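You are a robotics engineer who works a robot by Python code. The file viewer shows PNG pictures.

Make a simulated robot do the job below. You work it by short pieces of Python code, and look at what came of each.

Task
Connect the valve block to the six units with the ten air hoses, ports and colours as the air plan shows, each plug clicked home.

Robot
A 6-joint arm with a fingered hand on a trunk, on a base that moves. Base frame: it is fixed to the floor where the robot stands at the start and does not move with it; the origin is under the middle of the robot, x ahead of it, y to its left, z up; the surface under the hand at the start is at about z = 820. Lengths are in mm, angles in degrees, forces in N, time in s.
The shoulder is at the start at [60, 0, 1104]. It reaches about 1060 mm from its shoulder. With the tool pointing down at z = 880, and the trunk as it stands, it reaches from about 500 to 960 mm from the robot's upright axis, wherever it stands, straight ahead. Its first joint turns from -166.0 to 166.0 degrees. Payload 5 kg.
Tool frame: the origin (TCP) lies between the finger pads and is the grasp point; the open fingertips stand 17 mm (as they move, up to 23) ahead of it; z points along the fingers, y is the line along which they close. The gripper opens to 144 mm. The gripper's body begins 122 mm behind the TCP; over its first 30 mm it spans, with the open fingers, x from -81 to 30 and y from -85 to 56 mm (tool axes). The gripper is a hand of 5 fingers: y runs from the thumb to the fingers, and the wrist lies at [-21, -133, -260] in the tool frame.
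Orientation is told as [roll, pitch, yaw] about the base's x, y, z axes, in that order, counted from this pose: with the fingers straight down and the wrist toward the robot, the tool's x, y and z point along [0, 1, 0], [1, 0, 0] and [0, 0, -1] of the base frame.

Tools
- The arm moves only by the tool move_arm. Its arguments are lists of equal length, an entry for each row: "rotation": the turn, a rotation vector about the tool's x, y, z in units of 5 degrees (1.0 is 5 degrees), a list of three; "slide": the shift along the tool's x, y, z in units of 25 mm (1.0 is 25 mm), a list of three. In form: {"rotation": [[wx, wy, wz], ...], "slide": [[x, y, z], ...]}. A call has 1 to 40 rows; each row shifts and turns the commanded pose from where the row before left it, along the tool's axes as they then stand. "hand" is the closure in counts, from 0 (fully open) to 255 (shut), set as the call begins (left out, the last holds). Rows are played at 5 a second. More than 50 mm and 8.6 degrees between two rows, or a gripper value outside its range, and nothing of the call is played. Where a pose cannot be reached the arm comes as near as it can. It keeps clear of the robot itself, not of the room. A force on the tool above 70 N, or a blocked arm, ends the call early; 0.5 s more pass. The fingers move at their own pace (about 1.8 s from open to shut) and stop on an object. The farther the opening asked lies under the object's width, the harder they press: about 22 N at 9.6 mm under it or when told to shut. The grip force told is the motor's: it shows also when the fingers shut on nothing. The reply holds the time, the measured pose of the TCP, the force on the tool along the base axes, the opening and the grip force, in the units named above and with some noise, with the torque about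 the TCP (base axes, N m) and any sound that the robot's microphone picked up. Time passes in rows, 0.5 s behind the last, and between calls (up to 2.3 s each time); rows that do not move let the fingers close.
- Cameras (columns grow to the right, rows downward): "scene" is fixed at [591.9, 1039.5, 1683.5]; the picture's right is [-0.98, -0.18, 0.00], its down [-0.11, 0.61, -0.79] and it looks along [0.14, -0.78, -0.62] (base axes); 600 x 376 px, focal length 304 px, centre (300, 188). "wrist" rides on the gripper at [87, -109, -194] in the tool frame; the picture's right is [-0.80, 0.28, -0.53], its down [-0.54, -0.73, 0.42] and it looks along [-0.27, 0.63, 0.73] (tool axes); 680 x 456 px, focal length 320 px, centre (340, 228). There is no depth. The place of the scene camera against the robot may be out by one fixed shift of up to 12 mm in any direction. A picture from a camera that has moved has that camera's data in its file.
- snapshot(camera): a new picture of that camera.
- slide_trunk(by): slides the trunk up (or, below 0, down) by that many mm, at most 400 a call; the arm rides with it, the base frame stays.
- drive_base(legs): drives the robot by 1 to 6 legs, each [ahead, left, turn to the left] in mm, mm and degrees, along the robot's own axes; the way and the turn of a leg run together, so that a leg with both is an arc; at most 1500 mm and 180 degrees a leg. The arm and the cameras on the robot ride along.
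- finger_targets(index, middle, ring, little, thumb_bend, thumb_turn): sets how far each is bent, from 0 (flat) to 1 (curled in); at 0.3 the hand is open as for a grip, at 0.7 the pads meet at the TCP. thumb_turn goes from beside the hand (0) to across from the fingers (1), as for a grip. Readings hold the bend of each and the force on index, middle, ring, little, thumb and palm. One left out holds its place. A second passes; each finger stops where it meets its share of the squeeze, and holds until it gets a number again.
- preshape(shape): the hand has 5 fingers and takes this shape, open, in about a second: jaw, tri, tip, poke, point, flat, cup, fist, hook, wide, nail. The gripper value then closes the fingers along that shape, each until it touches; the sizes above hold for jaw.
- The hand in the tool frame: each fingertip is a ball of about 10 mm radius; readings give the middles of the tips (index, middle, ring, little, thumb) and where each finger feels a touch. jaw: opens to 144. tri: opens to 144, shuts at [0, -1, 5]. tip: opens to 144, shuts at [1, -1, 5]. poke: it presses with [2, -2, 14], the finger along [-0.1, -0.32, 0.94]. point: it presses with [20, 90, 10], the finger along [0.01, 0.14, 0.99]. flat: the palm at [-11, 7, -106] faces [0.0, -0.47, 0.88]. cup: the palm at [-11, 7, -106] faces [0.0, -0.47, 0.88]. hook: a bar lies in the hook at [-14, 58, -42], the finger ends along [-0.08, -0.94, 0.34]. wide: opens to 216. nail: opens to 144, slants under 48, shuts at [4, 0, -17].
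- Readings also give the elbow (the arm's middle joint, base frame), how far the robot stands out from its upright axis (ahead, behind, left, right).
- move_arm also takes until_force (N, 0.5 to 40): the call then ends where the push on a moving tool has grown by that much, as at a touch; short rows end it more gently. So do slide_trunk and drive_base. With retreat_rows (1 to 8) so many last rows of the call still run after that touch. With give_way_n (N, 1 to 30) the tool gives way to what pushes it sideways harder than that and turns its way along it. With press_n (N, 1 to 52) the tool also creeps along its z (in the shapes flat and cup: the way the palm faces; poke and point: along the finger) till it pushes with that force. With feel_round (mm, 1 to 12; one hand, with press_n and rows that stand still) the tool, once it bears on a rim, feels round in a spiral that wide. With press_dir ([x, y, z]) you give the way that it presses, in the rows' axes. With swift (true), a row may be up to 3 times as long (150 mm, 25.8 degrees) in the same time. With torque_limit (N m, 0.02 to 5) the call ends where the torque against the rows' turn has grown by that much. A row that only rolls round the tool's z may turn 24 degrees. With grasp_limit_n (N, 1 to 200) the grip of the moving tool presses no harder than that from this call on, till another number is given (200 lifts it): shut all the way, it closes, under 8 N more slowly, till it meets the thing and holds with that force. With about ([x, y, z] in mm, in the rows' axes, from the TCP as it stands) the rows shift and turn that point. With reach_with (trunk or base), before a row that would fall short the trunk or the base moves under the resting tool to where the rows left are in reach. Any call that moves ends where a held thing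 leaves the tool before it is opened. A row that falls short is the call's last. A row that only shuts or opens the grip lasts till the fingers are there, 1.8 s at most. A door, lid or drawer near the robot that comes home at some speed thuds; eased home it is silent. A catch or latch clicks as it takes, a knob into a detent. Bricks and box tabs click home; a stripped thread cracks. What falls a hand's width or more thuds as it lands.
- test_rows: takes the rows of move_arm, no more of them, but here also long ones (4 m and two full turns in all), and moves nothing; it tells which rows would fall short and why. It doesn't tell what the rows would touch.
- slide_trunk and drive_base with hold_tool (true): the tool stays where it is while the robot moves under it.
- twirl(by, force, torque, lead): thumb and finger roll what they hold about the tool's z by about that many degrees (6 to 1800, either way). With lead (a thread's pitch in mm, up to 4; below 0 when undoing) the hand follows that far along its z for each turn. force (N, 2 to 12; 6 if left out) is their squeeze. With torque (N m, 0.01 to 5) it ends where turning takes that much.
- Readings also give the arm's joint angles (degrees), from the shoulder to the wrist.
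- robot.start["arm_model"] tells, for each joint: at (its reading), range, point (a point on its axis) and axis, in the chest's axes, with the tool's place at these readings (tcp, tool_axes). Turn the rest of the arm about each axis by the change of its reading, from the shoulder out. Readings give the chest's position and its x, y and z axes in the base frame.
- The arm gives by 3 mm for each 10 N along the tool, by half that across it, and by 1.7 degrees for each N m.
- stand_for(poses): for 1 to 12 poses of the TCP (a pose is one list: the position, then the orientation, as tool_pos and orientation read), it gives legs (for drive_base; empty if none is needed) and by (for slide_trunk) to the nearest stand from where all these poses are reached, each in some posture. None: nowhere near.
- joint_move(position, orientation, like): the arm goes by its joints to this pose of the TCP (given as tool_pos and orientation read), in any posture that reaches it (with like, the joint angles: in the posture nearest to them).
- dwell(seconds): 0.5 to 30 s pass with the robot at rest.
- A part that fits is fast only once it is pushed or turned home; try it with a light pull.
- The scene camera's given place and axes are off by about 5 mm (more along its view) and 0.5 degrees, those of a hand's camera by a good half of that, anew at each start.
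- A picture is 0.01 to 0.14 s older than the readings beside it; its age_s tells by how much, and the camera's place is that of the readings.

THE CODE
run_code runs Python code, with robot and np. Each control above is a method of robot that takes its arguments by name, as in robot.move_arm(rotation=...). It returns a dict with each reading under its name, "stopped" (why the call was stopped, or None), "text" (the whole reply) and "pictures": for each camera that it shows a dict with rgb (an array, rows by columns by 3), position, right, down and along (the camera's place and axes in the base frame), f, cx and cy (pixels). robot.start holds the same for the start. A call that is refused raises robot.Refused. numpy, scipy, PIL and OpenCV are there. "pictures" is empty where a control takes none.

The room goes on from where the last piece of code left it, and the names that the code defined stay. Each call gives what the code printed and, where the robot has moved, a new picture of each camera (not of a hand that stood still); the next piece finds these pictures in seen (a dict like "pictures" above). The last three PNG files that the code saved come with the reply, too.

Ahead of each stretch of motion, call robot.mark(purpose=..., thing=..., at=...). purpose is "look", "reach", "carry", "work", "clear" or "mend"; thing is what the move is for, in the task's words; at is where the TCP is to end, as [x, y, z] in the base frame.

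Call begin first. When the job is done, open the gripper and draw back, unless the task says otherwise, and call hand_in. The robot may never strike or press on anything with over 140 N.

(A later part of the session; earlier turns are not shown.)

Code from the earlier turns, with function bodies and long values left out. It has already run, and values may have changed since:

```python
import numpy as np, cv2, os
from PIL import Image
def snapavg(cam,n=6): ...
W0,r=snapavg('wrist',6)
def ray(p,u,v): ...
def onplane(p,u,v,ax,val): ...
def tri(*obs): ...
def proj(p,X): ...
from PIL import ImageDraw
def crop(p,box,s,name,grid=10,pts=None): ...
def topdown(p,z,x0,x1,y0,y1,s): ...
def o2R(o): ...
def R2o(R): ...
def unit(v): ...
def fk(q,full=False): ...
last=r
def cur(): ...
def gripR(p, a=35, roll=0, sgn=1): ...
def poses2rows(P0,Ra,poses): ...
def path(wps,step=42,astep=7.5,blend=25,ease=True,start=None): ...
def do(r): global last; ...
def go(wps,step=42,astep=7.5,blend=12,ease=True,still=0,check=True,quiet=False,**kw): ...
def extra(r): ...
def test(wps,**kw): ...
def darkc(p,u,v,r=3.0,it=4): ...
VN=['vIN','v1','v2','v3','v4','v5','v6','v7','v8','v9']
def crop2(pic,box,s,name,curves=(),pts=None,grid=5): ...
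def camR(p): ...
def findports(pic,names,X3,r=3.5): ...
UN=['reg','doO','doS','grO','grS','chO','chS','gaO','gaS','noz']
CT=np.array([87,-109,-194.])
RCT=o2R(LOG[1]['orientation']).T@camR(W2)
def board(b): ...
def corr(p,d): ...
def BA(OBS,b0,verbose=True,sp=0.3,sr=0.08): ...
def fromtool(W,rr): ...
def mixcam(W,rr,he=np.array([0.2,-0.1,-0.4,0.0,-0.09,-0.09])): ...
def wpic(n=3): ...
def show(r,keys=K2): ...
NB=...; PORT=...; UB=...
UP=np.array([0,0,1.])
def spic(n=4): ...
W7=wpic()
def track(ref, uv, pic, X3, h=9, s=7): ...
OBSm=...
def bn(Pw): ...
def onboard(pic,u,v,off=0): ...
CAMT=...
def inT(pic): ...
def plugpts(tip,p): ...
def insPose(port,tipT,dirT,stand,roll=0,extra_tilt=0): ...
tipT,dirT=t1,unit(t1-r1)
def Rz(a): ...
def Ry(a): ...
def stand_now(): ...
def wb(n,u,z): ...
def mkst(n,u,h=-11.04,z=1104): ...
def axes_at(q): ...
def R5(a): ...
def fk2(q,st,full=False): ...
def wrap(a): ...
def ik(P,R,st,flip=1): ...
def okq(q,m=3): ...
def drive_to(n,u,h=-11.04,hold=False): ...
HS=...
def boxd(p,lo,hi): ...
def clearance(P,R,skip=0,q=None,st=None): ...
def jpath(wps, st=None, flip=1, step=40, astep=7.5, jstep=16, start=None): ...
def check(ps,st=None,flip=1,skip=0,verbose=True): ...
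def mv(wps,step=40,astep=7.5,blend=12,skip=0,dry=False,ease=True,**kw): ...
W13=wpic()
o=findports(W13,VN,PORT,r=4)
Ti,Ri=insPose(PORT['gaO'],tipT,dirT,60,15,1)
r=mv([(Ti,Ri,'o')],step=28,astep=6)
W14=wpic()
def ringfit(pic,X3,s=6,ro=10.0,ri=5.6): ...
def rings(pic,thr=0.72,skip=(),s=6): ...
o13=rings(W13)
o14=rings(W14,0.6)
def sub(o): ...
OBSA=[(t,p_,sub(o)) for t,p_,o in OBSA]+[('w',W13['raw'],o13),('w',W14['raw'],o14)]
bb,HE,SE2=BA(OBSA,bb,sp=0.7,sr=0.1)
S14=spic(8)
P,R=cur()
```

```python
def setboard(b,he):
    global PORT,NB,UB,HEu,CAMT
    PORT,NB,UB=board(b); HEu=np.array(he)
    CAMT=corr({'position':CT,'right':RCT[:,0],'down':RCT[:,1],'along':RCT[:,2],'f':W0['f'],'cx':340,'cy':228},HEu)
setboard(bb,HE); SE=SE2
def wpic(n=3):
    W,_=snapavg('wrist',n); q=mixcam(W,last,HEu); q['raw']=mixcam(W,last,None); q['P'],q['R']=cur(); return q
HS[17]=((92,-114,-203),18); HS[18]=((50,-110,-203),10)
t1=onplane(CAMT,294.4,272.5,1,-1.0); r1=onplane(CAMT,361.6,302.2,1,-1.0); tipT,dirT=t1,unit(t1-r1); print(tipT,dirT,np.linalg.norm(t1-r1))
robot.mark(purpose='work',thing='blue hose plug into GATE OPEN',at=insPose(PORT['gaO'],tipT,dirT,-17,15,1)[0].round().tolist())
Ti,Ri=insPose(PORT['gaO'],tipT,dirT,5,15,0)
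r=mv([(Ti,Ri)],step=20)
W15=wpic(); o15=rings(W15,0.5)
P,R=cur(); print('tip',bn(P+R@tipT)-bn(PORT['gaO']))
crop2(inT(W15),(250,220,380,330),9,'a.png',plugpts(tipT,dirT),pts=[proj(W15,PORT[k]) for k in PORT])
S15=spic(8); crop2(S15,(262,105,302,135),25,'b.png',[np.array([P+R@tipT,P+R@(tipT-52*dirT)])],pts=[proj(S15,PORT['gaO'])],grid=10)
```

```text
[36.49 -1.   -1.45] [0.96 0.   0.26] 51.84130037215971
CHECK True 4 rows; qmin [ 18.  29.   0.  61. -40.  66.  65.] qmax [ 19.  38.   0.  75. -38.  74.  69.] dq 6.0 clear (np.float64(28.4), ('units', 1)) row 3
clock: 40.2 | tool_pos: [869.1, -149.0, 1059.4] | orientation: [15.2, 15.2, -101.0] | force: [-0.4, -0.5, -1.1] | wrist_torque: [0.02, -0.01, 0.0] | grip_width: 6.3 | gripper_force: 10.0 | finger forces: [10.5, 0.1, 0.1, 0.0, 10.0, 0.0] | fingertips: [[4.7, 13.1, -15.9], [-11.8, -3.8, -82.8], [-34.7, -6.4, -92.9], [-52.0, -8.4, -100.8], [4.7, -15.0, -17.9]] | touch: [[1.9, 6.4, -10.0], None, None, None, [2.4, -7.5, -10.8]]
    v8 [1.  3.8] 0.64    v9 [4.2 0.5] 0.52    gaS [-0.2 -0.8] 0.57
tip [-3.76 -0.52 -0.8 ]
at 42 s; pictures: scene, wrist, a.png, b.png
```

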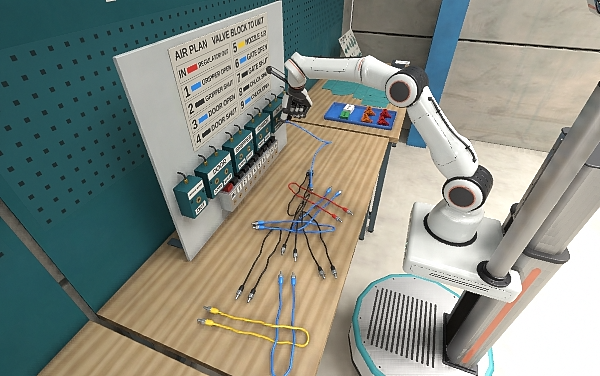

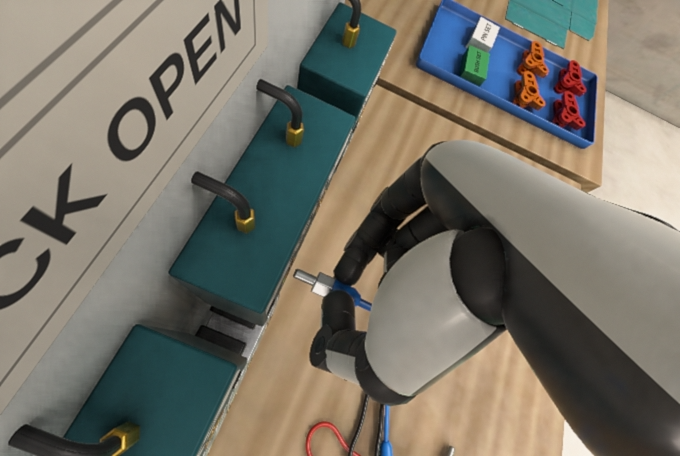

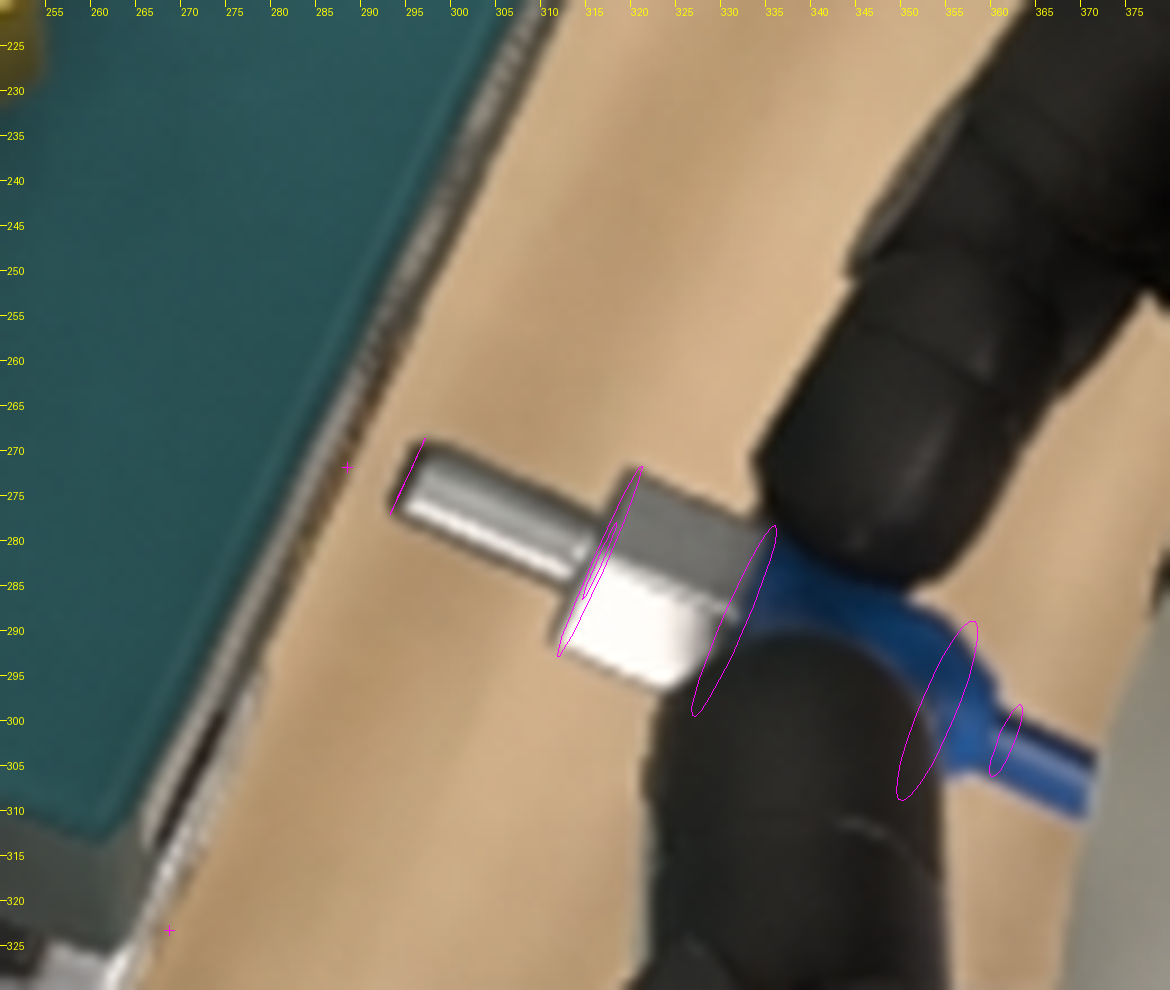

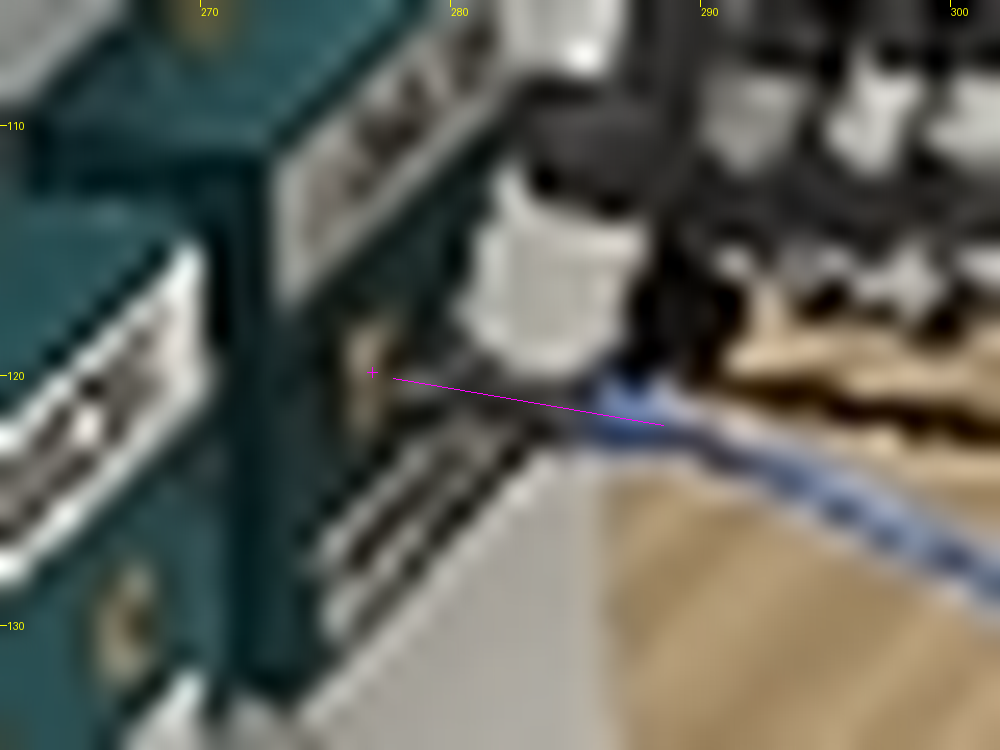

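```python
def tipstate(k):
    P,R=cur(); f=np.array(last.get('mean force',last['force'])); print('   tip',(bn(P+R@tipT)-bn(PORT[k])).round(1),'F',np.array([f@NB,f@UB,f[2]]).round(1))
P,R=cur(); Pa=P+0.9*UB+0.6*UP
r=go([(Pa+1*NB,R),(Pa+24*NB,R)],step=2.5,blend=0,ease=False,until_force=6); tipstate('gaO')
W16=wpic()
crop2(inT(W16),(250,220,380,330),9,'a.png',plugpts(tipT,dirT),pts=[proj(W16,PORT[k]) for k in PORT])
```

```text
clock: 43.9 | tool_pos: [886.4, -151.8, 1059.8] | orientation: [15.5, 15.1, -100.9] | force: [-1.0, -0.6, -2.2] | wrist_torque: [0.03, 0.01, 0.0] | grip_width: 5.4 | gripper_force: 22.0 | finger forces: [19.3, 0.0, 0.0, 0.0, 17.5, 0.1] | fingertips: [[3.9, 12.7, -14.6], [-11.8, -3.8, -82.8], [-34.7, -6.4, -92.9], [-52.0, -8.4, -100.8], [4.7, -15.0, -17.9]] | touch: [[3.9, 6.8, -8.8], None, None, None, [3.0, -8.4, -9.3]]
   >> stopped in row 9: the force on the tool changed by as much as was asked; the commanded pose now lies on the row's line, as far along as the tool got
   tip [13.7  0.  -0.2] F [-0.9 -0.8 -2.2]
at 44 s; pictures: scene, wrist, a.png
```

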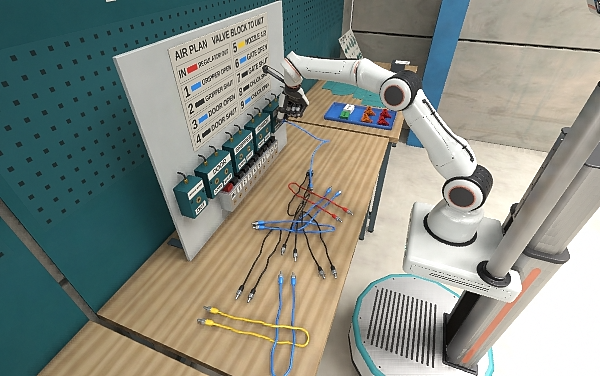

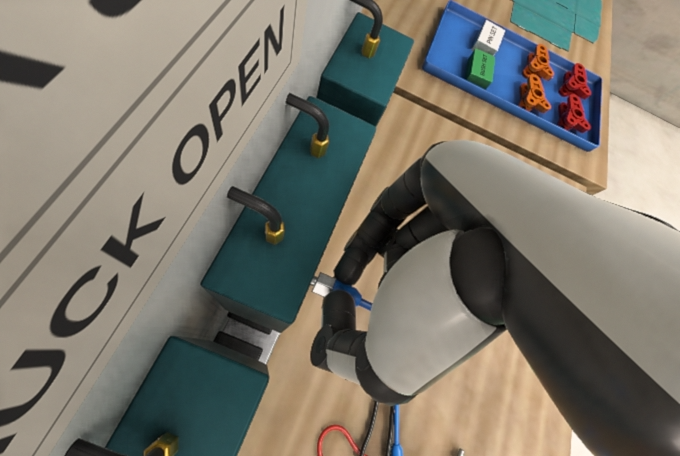

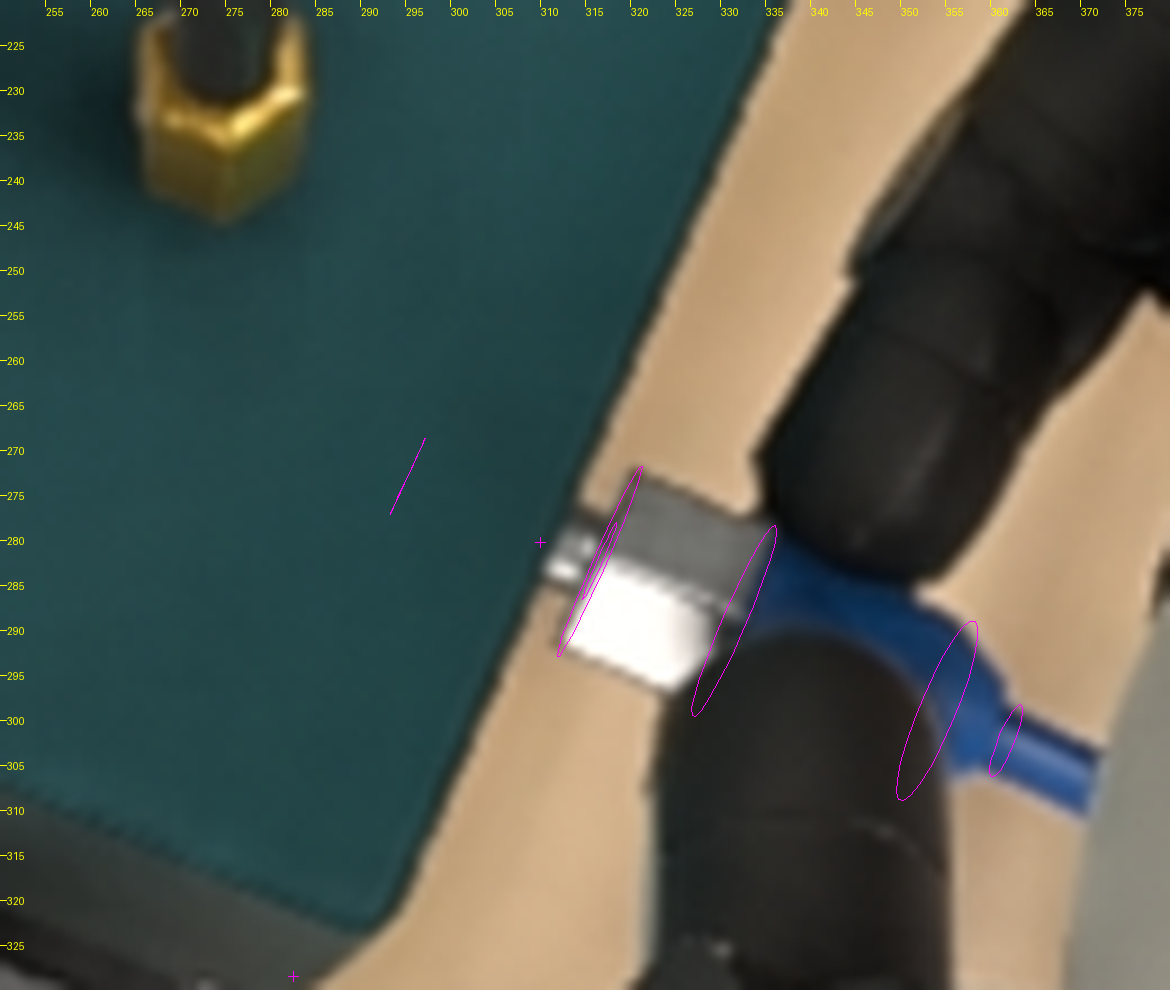

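```python
P,R=cur()
r=go([(P+9*NB,R)],step=1.5,blend=0,ease=False,until_force=22); tipstate('gaO')
W16=wpic()
crop2(inT(W16),(250,220,380,330),9,'a.png',plugpts(tipT,dirT),pts=[proj(W16,PORT[k]) for k in PORT])
```

```text
clock: 45.6 | tool_pos: [890.3, -153.6, 1060.3] | orientation: [15.5, 15.1, -101.0] | force: [-11.2, 1.3, -1.9] | wrist_torque: [-0.02, -0.11, -0.09] | grip_width: 5.4 | gripper_force: 21.3 | finger forces: [20.1, 0.0, 0.0, 0.1, 20.0, 0.0] | fingertips: [[3.3, 12.4, -15.8], [-11.8, -3.8, -82.8], [-34.7, -6.4, -92.9], [-52.0, -8.4, -100.8], [1.6, -14.3, -17.7]] | touch: [[1.6, 5.7, -9.8], None, None, None, [-0.2, -7.3, -10.4]]
   tip [17.9 -1.1  0.3] F [-11.2  -0.8  -1.9]
at 46 s; pictures: scene, wrist, a.png
```

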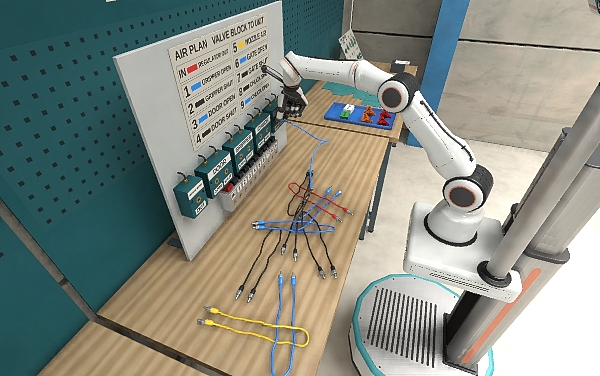

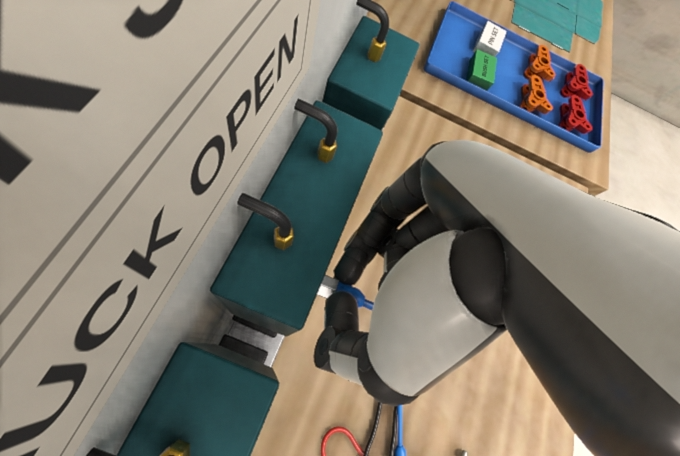

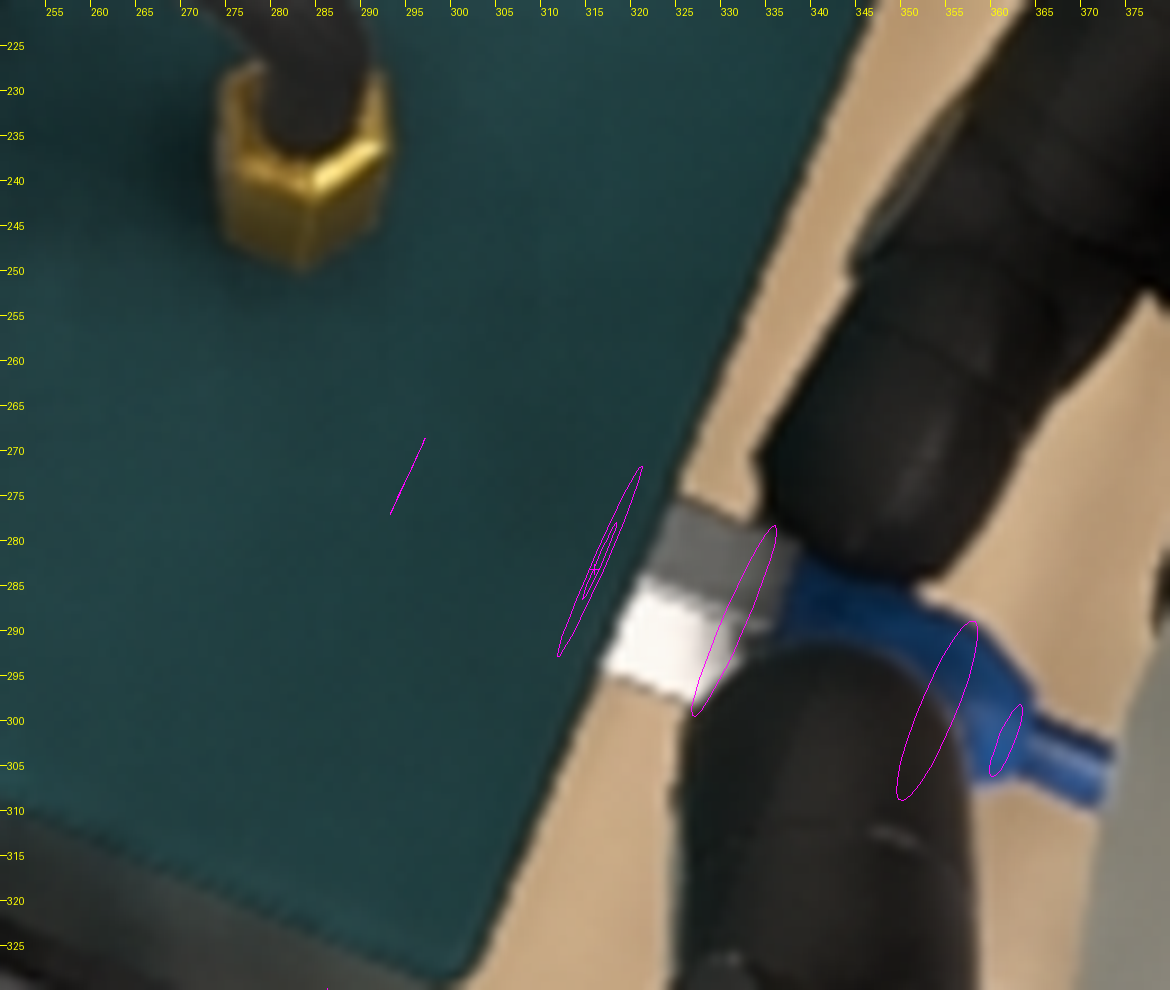

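```python
print(last['text'])
P,R=cur()
r=go([(P+7*NB,R)],step=1.5,blend=0,ease=False,until_force=14); tipstate('gaO')
W16=wpic()
crop2(inT(W16),(250,220,380,330),9,'a.png',plugpts(tipT,dirT),pts=[proj(W16,PORT[k]) for k in PORT])
```

```text
clock: 45.6
tool_pos: [890.3, -153.6, 1060.3]
orientation: [15.5, 15.1, -101.0]
force: [-11.2, 1.3, -1.9]
wrist_torque: [-0.02, -0.11, -0.09]
grip_width: 5.4
gripper_force: 21.3
shape: nail
bend: [0.74, 1.0, 1.0, 1.0, 0.53, 1.0]
finger forces: [20.1, 0.0, 0.0, 0.1, 20.0, 0.0]
fingertips: [[3.3, 12.4, -15.8], [-11.8, -3.8, -82.8], [-34.7, -6.4, -92.9], [-52.0, -8.4, -100.8], [1.6, -14.3, -17.7]]
touch: [[1.6, 5.7, -9.8], -, -, -, [-0.2, -7.3, -10.4]]
joint angles: [17.0, 43.5, 0.0, 51.9, -41.4, 78.7, 62.5]
elbow: [449.3, 125.5, 1335.2]
joints allow a turn about the tool's z of: [10.0, -50.0]
trunk travel left (down, up): [-513.0, 77.0]
robot x, y, heading: [148.3, 258.6, -10.8]
stands out: [851.0, 319.0, 319.0, 355.0]
chest position: [152.7, 261.2, 1104.4]
chest axes: [[0.9813, -0.1924, -0.0009], [0.1924, 0.9813, 0.0003], [0.0008, -0.0005, 1.0]]
clock: 46.8 | tool_pos: [894.1, -154.3, 1059.6] | orientation: [15.3, 15.3, -101.2] | force: [-16.2, 3.7, -1.3] | wrist_torque: [-0.04, -0.15, -0.02] | grip_width: 6.0 | gripper_force: 22.2 | finger forces: [21.0, 0.0, 0.0, 0.1, 22.3, 0.0] | fingertips: [[3.3, 12.4, -15.8], [-11.8, -3.8, -82.8], [-34.7, -6.4, -92.9], [-52.0, -8.4, -100.8], [1.6, -14.3, -17.7]] | touch: [[1.0, 6.7, -9.6], None, None, None, [2.0, -7.6, -10.3]]
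   >> heard: snap
   tip [21.8 -1.1 -0.5] F [-16.6   0.6  -1.3]
at 47 s; pictures: scene, wrist, a.png
```

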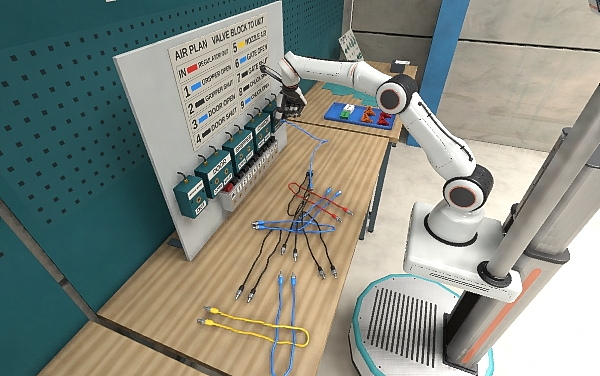

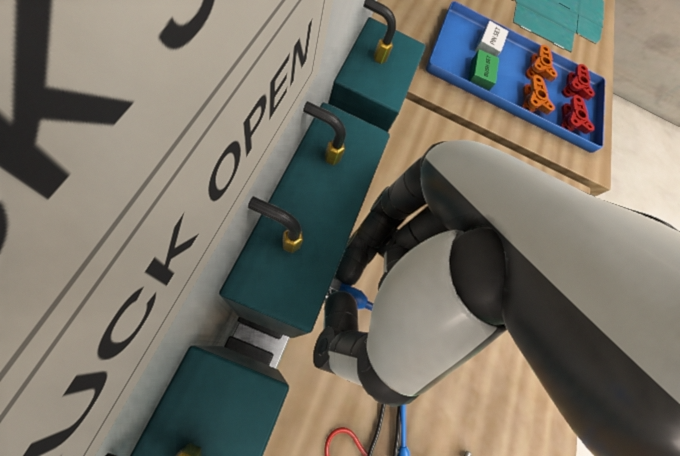

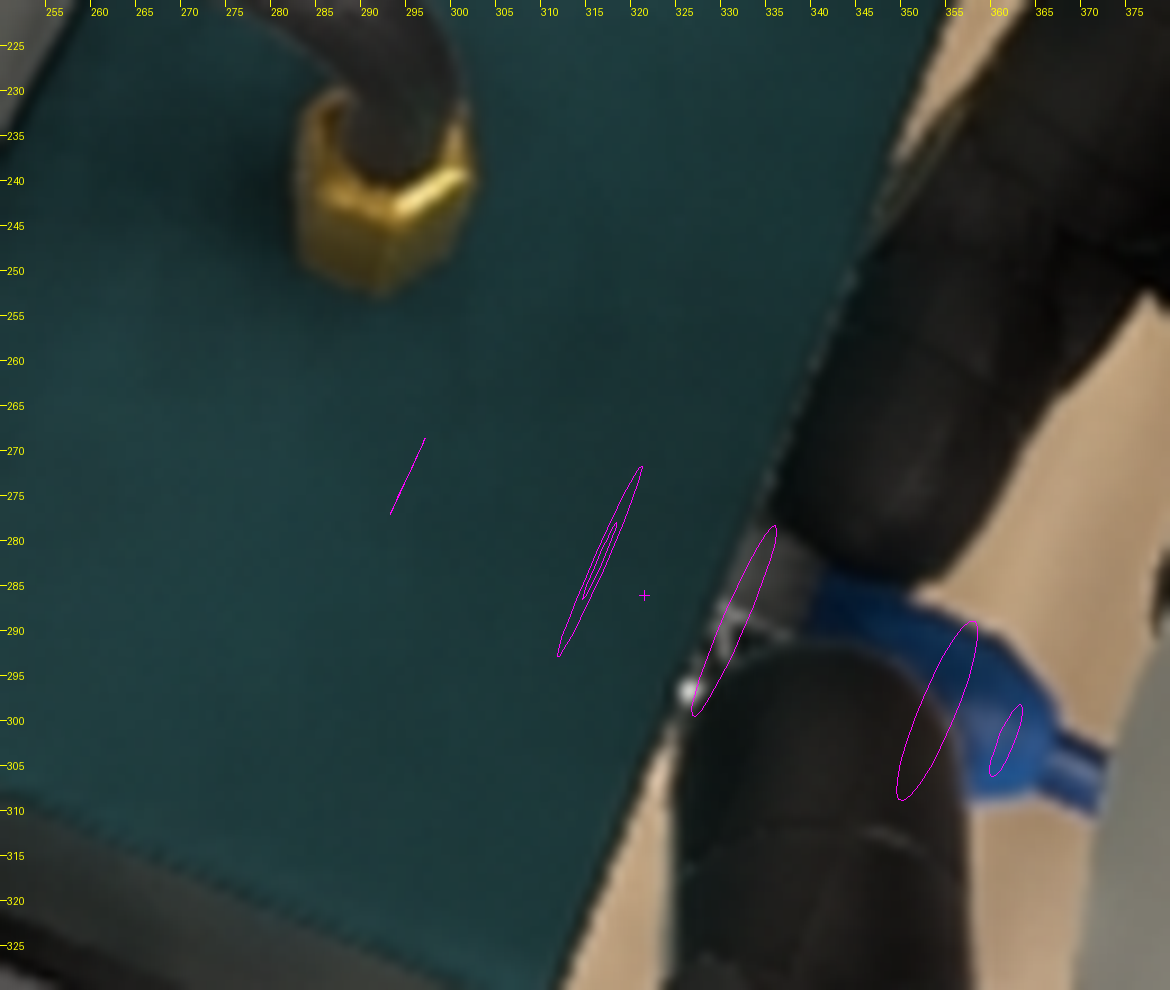

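```python
P,R=cur()
r=go([(P-13*NB,R)],step=4,blend=0,ease=False,still=2); tipstate('gaO')
W16=wpic()
crop2(inT(W16),(250,220,380,330),9,'a.png',plugpts(tipT,dirT),pts=[proj(W16,PORT[k]) for k in PORT])
S16=spic(8); crop(S16,(255,95,385,235),7,'b.png')
```

```text
clock: 48.1 | tool_pos: [889.3, -152.8, 1061.0] | orientation: [15.1, 15.2, -100.8] | force: [9.4, -1.9, -4.6] | mean force: [9.18, -2.68, -4.1] | wrist_torque: [0.09, 0.14, 0.11] | grip_width: 5.5 | gripper_force: 21.7 | finger forces: [19.7, 0.0, 0.0, 0.1, 19.2, 0.1] | fingertips: [[5.3, 13.0, -15.7], [-11.8, -3.8, -82.8], [-34.7, -6.4, -92.9], [-52.0, -8.4, -100.8], [6.1, -14.6, -17.2]] | touch: [[3.3, 6.1, -9.1], None, None, None, [7.0, -7.9, -8.7]]
   tip [16.8 -0.3  0.7] F [ 9.5 -0.9 -4.1]
at 48 s; pictures: scene, wrist, a.png, b.png
```

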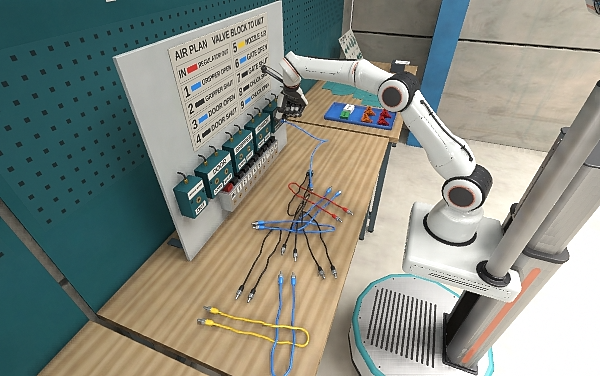

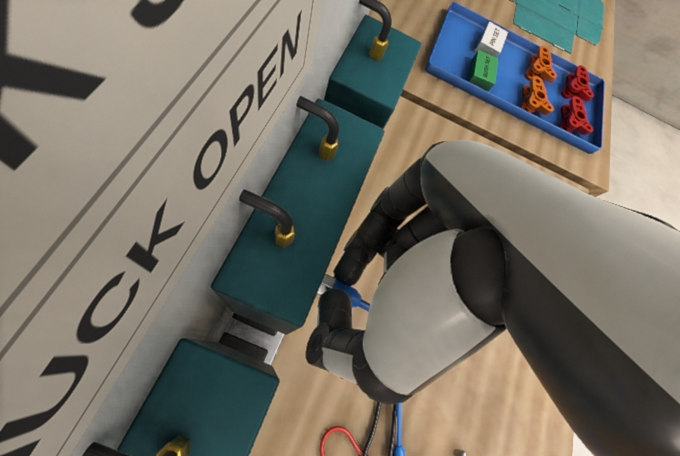

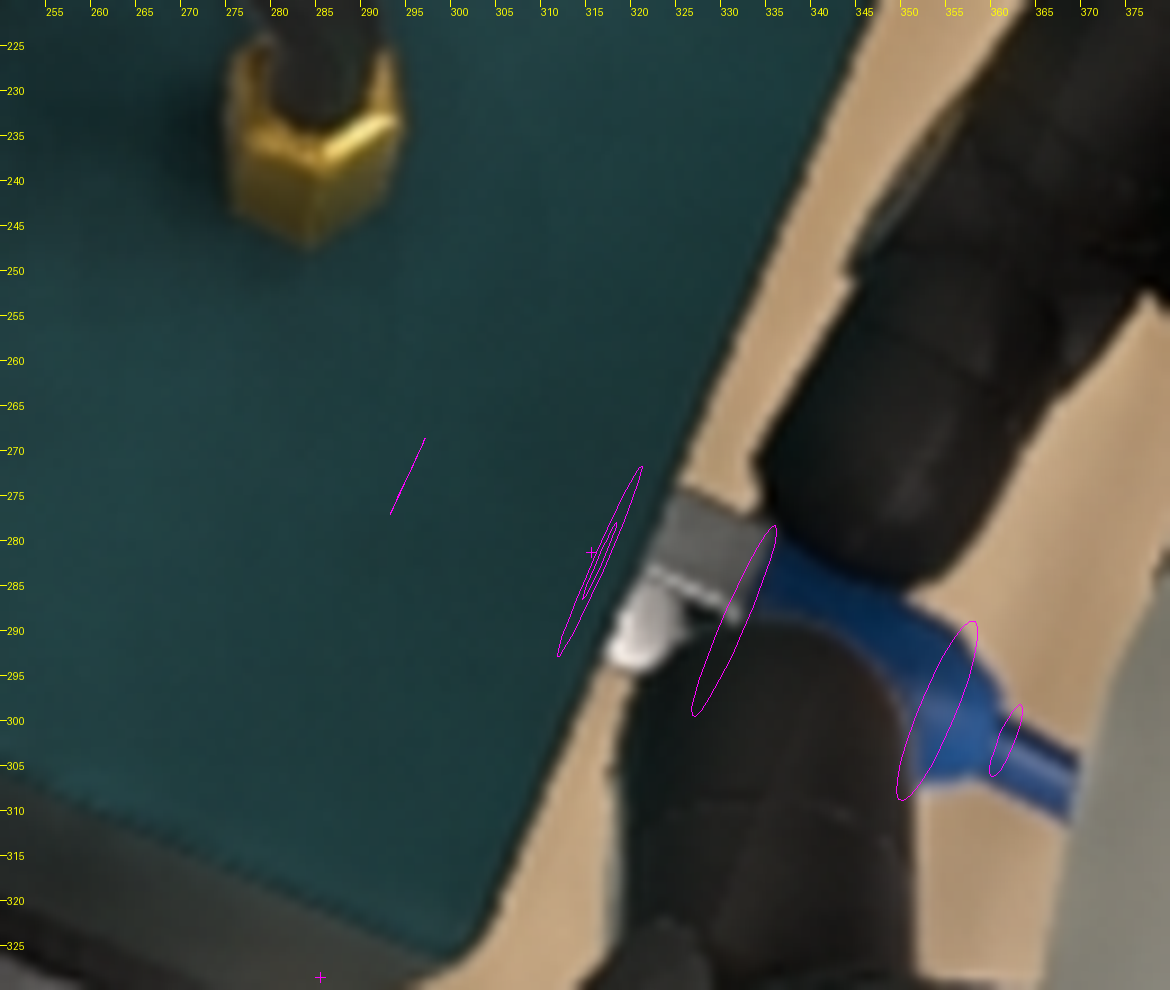

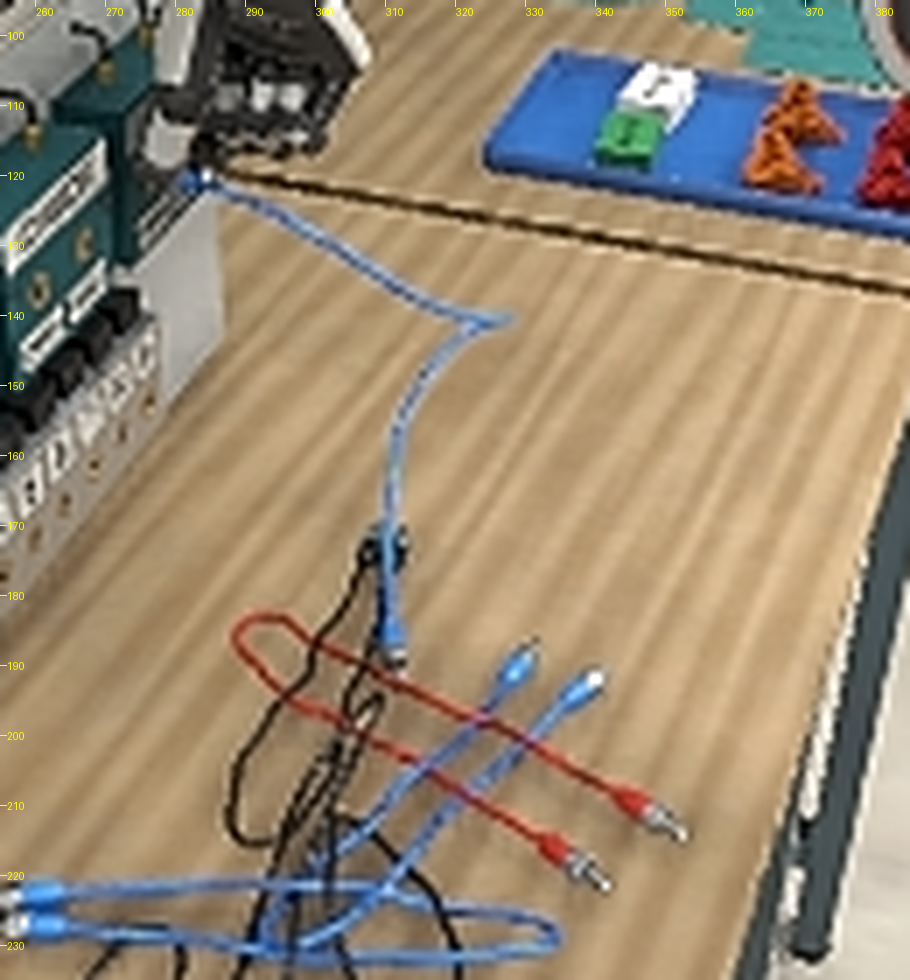

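```python
DONE={'gaO':'blue'}
def hdg(h): return NB*np.cos(np.radians(h))+UB*np.sin(np.radians(h))
P,R=cur()
robot.mark(purpose='clear',thing='blue hose plug in GATE OPEN',at=(P-45*R[:,2]-30*NB).round().tolist())
r=go([(P-3*NB,R)],blend=0,hand=200,still=2)
P,R=cur()
r=mv([(P-25*R[:,2]-3*NB,R),(P-60*R[:,2]-50*NB,R)],step=25)
robot.mark(purpose='reach',thing='red hose plug',at=wb(-385,200,816).round().tolist())
Rv=gripR(hdg(90),22); Pv=wb(-300,120,1030)
r=mv([(Pv,Rv,'o')],hand=125); print(r['joint angles'])
W17=wpic(); S17=spic(6); o17=rings(W17)
def tdown(p,z,n0,n1,u0,u1,s,g=50):
    ns=np.arange(n1,n0,-1/s); us=np.arange(u1,u0,-1/s)
    U,N=np.meshgrid(us,ns); Pn=PORT['v9']+N[...,None]*NB+U[...,None]*UB; Pn[...,2]=z
    uv=proj(p,Pn).astype(np.float32)-0.5; uv[((Pn-p['position'])@p['along'])<10]=-100
    im=Image.fromarray(cv2.remap(np.asarray(p['rgb']).astype(np.uint8),uv[...,0],uv[...,1],cv2.INTER_CUBIC)); d=ImageDraw.Draw(im)
    for x in range(int(np.ceil(n0/g)*g),int(n1),g):
        d.line([0,(n1-x)*s,8,(n1-x)*s],fill=(255,255,0)); d.text((9,(n1-x)*s-5),str(x),fill=(255,255,0))
    for y in range(int(np.ceil(u0/g)*g),int(u1),g):
        d.line([(u1-y)*s,0,(u1-y)*s,8],fill=(255,255,0)); d.text(((u1-y)*s+1,9),str(y),fill=(255,255,0))
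    return im
tdown(S17,826,-500,60,-350,880,1.25).save('a.png')
tdown(W17,826,-500,60,-250,550,1.8).save('b.png')
```

```text
clock: 49.3 | tool_pos: [883.9, -151.5, 1061.7] | orientation: [15.4, 15.2, -101.0] | force: [-0.8, 0.8, 0.1] | mean force: [0.59, -0.22, -0.28] | wrist_torque: [0.03, 0.02, 0.01] | grip_width: 22.9 | gripper_force: 0.0 | finger forces: [0.0, 0.1, 0.0, 0.0, 0.1, 0.1] | fingertips: [[2.7, 24.0, -15.9], [-11.4, -4.8, -76.4], [-34.5, -8.0, -88.1], [-52.1, -9.8, -96.3], [4.2, -24.4, -18.3]]
CHECK True 5 rows; qmin [ 18.  29.   0.  54. -41.  77.  60.] qmax [ 20.  41.   0.  67. -40.  79.  62.] dq 4.0 clear (np.float64(16.8), ('units', 1)) row 0
clock: 50.8 | tool_pos: [817.5, -152.9, 1118.0] | orientation: [15.4, 15.1, -101.0] | force: [-0.9, 0.0, 0.2] | wrist_torque: [0.03, -0.02, 0.02] | grip_width: 30.9 | gripper_force: 0.0 | finger forces: [0.0, 0.1, 0.0, 0.0, 0.0, 0.0] | fingertips: [[2.6, 27.0, -15.2], [-12.7, -6.1, -66.5], [-35.3, -10.0, -78.8], [-50.6, -11.6, -87.4], [2.7, -27.2, -17.5]]
CHECK True 15 rows; qmin [ 21.   0.   0.  67. -37.  56. -78.] qmax [ 36.  29.   0. 123.  38.  77.  55.] dq 12.0 clear (np.float64(84.3), ('units', 2)) row 0
clock: 54.8 | tool_pos: [638.4, 40.6, 1029.4] | orientation: [21.6, 0.2, -10.8] | force: [-0.6, 0.6, 0.2] | wrist_torque: [0.01, -0.01, 0.0] | grip_width: 71.7 | gripper_force: 0.0 | finger forces: [0.0, 0.0, 0.0, 0.0, 0.1, 0.1] | fingertips: [[0.5, 46.2, 5.3], [-12.7, -6.1, -66.5], [-35.3, -10.0, -78.8], [-50.6, -11.6, -87.4], [0.1, -47.8, 4.1]]
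[36.1, 0.3, 0.0, 123.1, 37.7, 56.3, -77.9]
    vIN [0.  0.2] 0.96    v1 [0.  0.2] 0.94    v2 [0.  0.2] 0.97    v3 [0.  0.2] 0.96    v4 [0. 0.] 0.96    v5 [0. 0.] 0.95    v6 [0. 0.] 0.96    grO [-0.5  0. ] 0.9    grS [0.2 0.2] 0.89    chO [0.2 0.2] 0.9    chS [0.2 0. ] 0.89    gaS [ 0.2 -0. ] 0.89    noz [0.2 0. ] 0.89
at 55 s; pictures: scene, wrist, a.png, b.png
```

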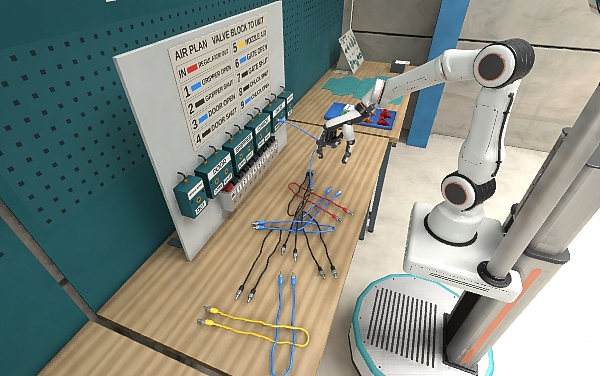

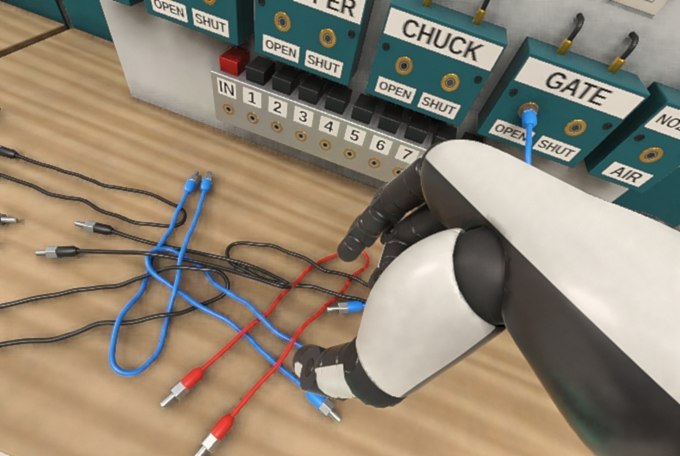

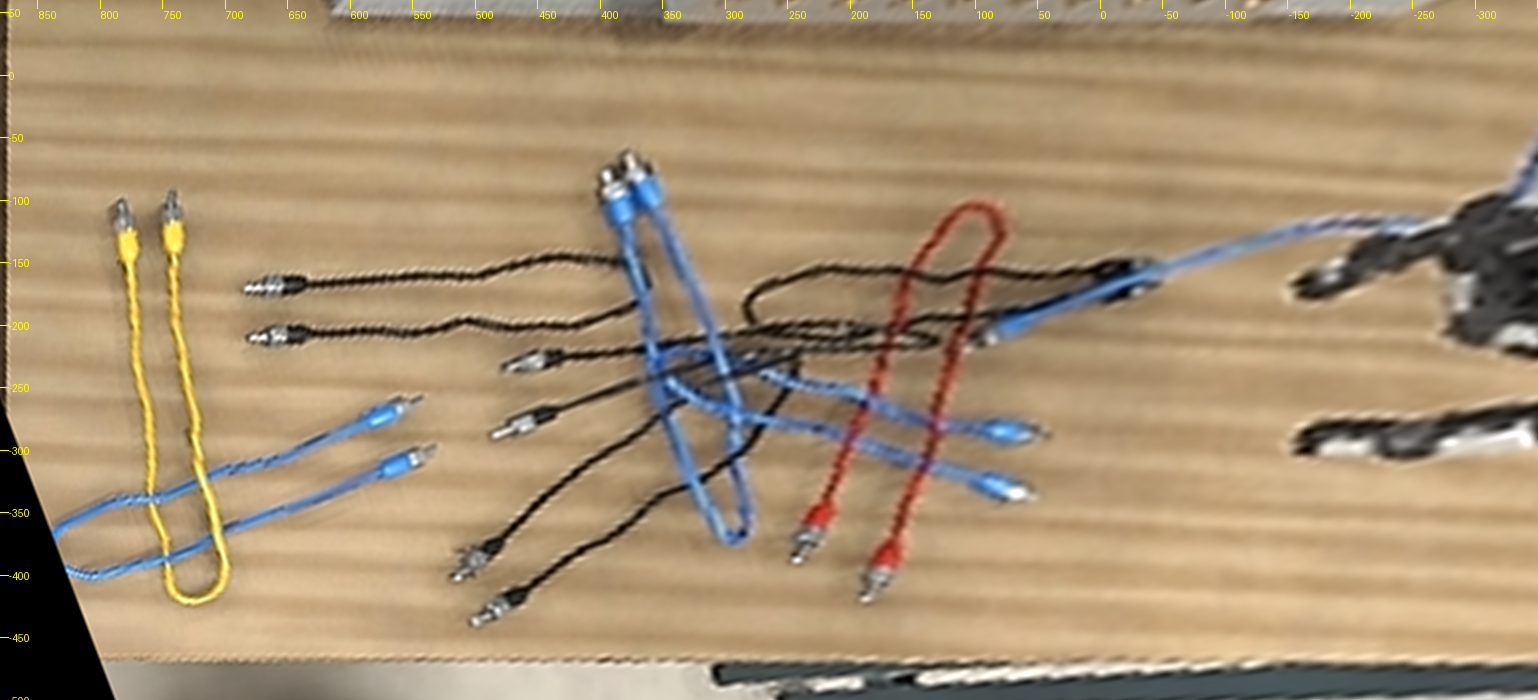

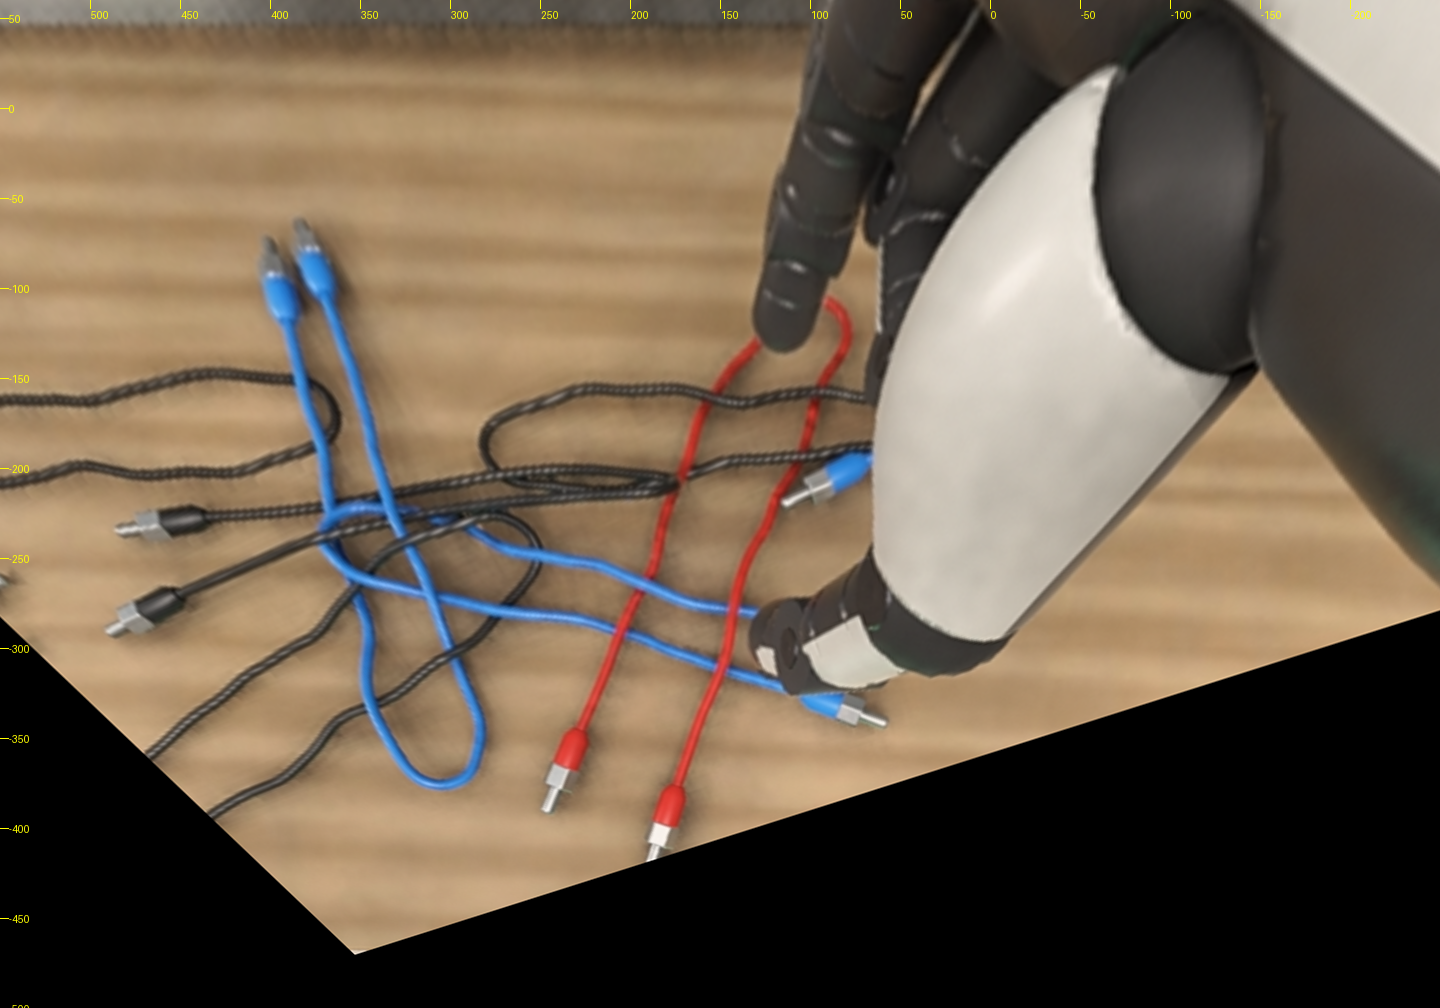

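```python
W17=wpic(8)
crop(W17,(90,170,380,400),5,'a.png',grid=20)
crop(W17,(490,80,590,170),9,'b.png',grid=10)
crop(W0,(0,0,230,190),6,'c.png',grid=20)
```

```text
at 55 s; pictures: a.png, b.png, c.png
```

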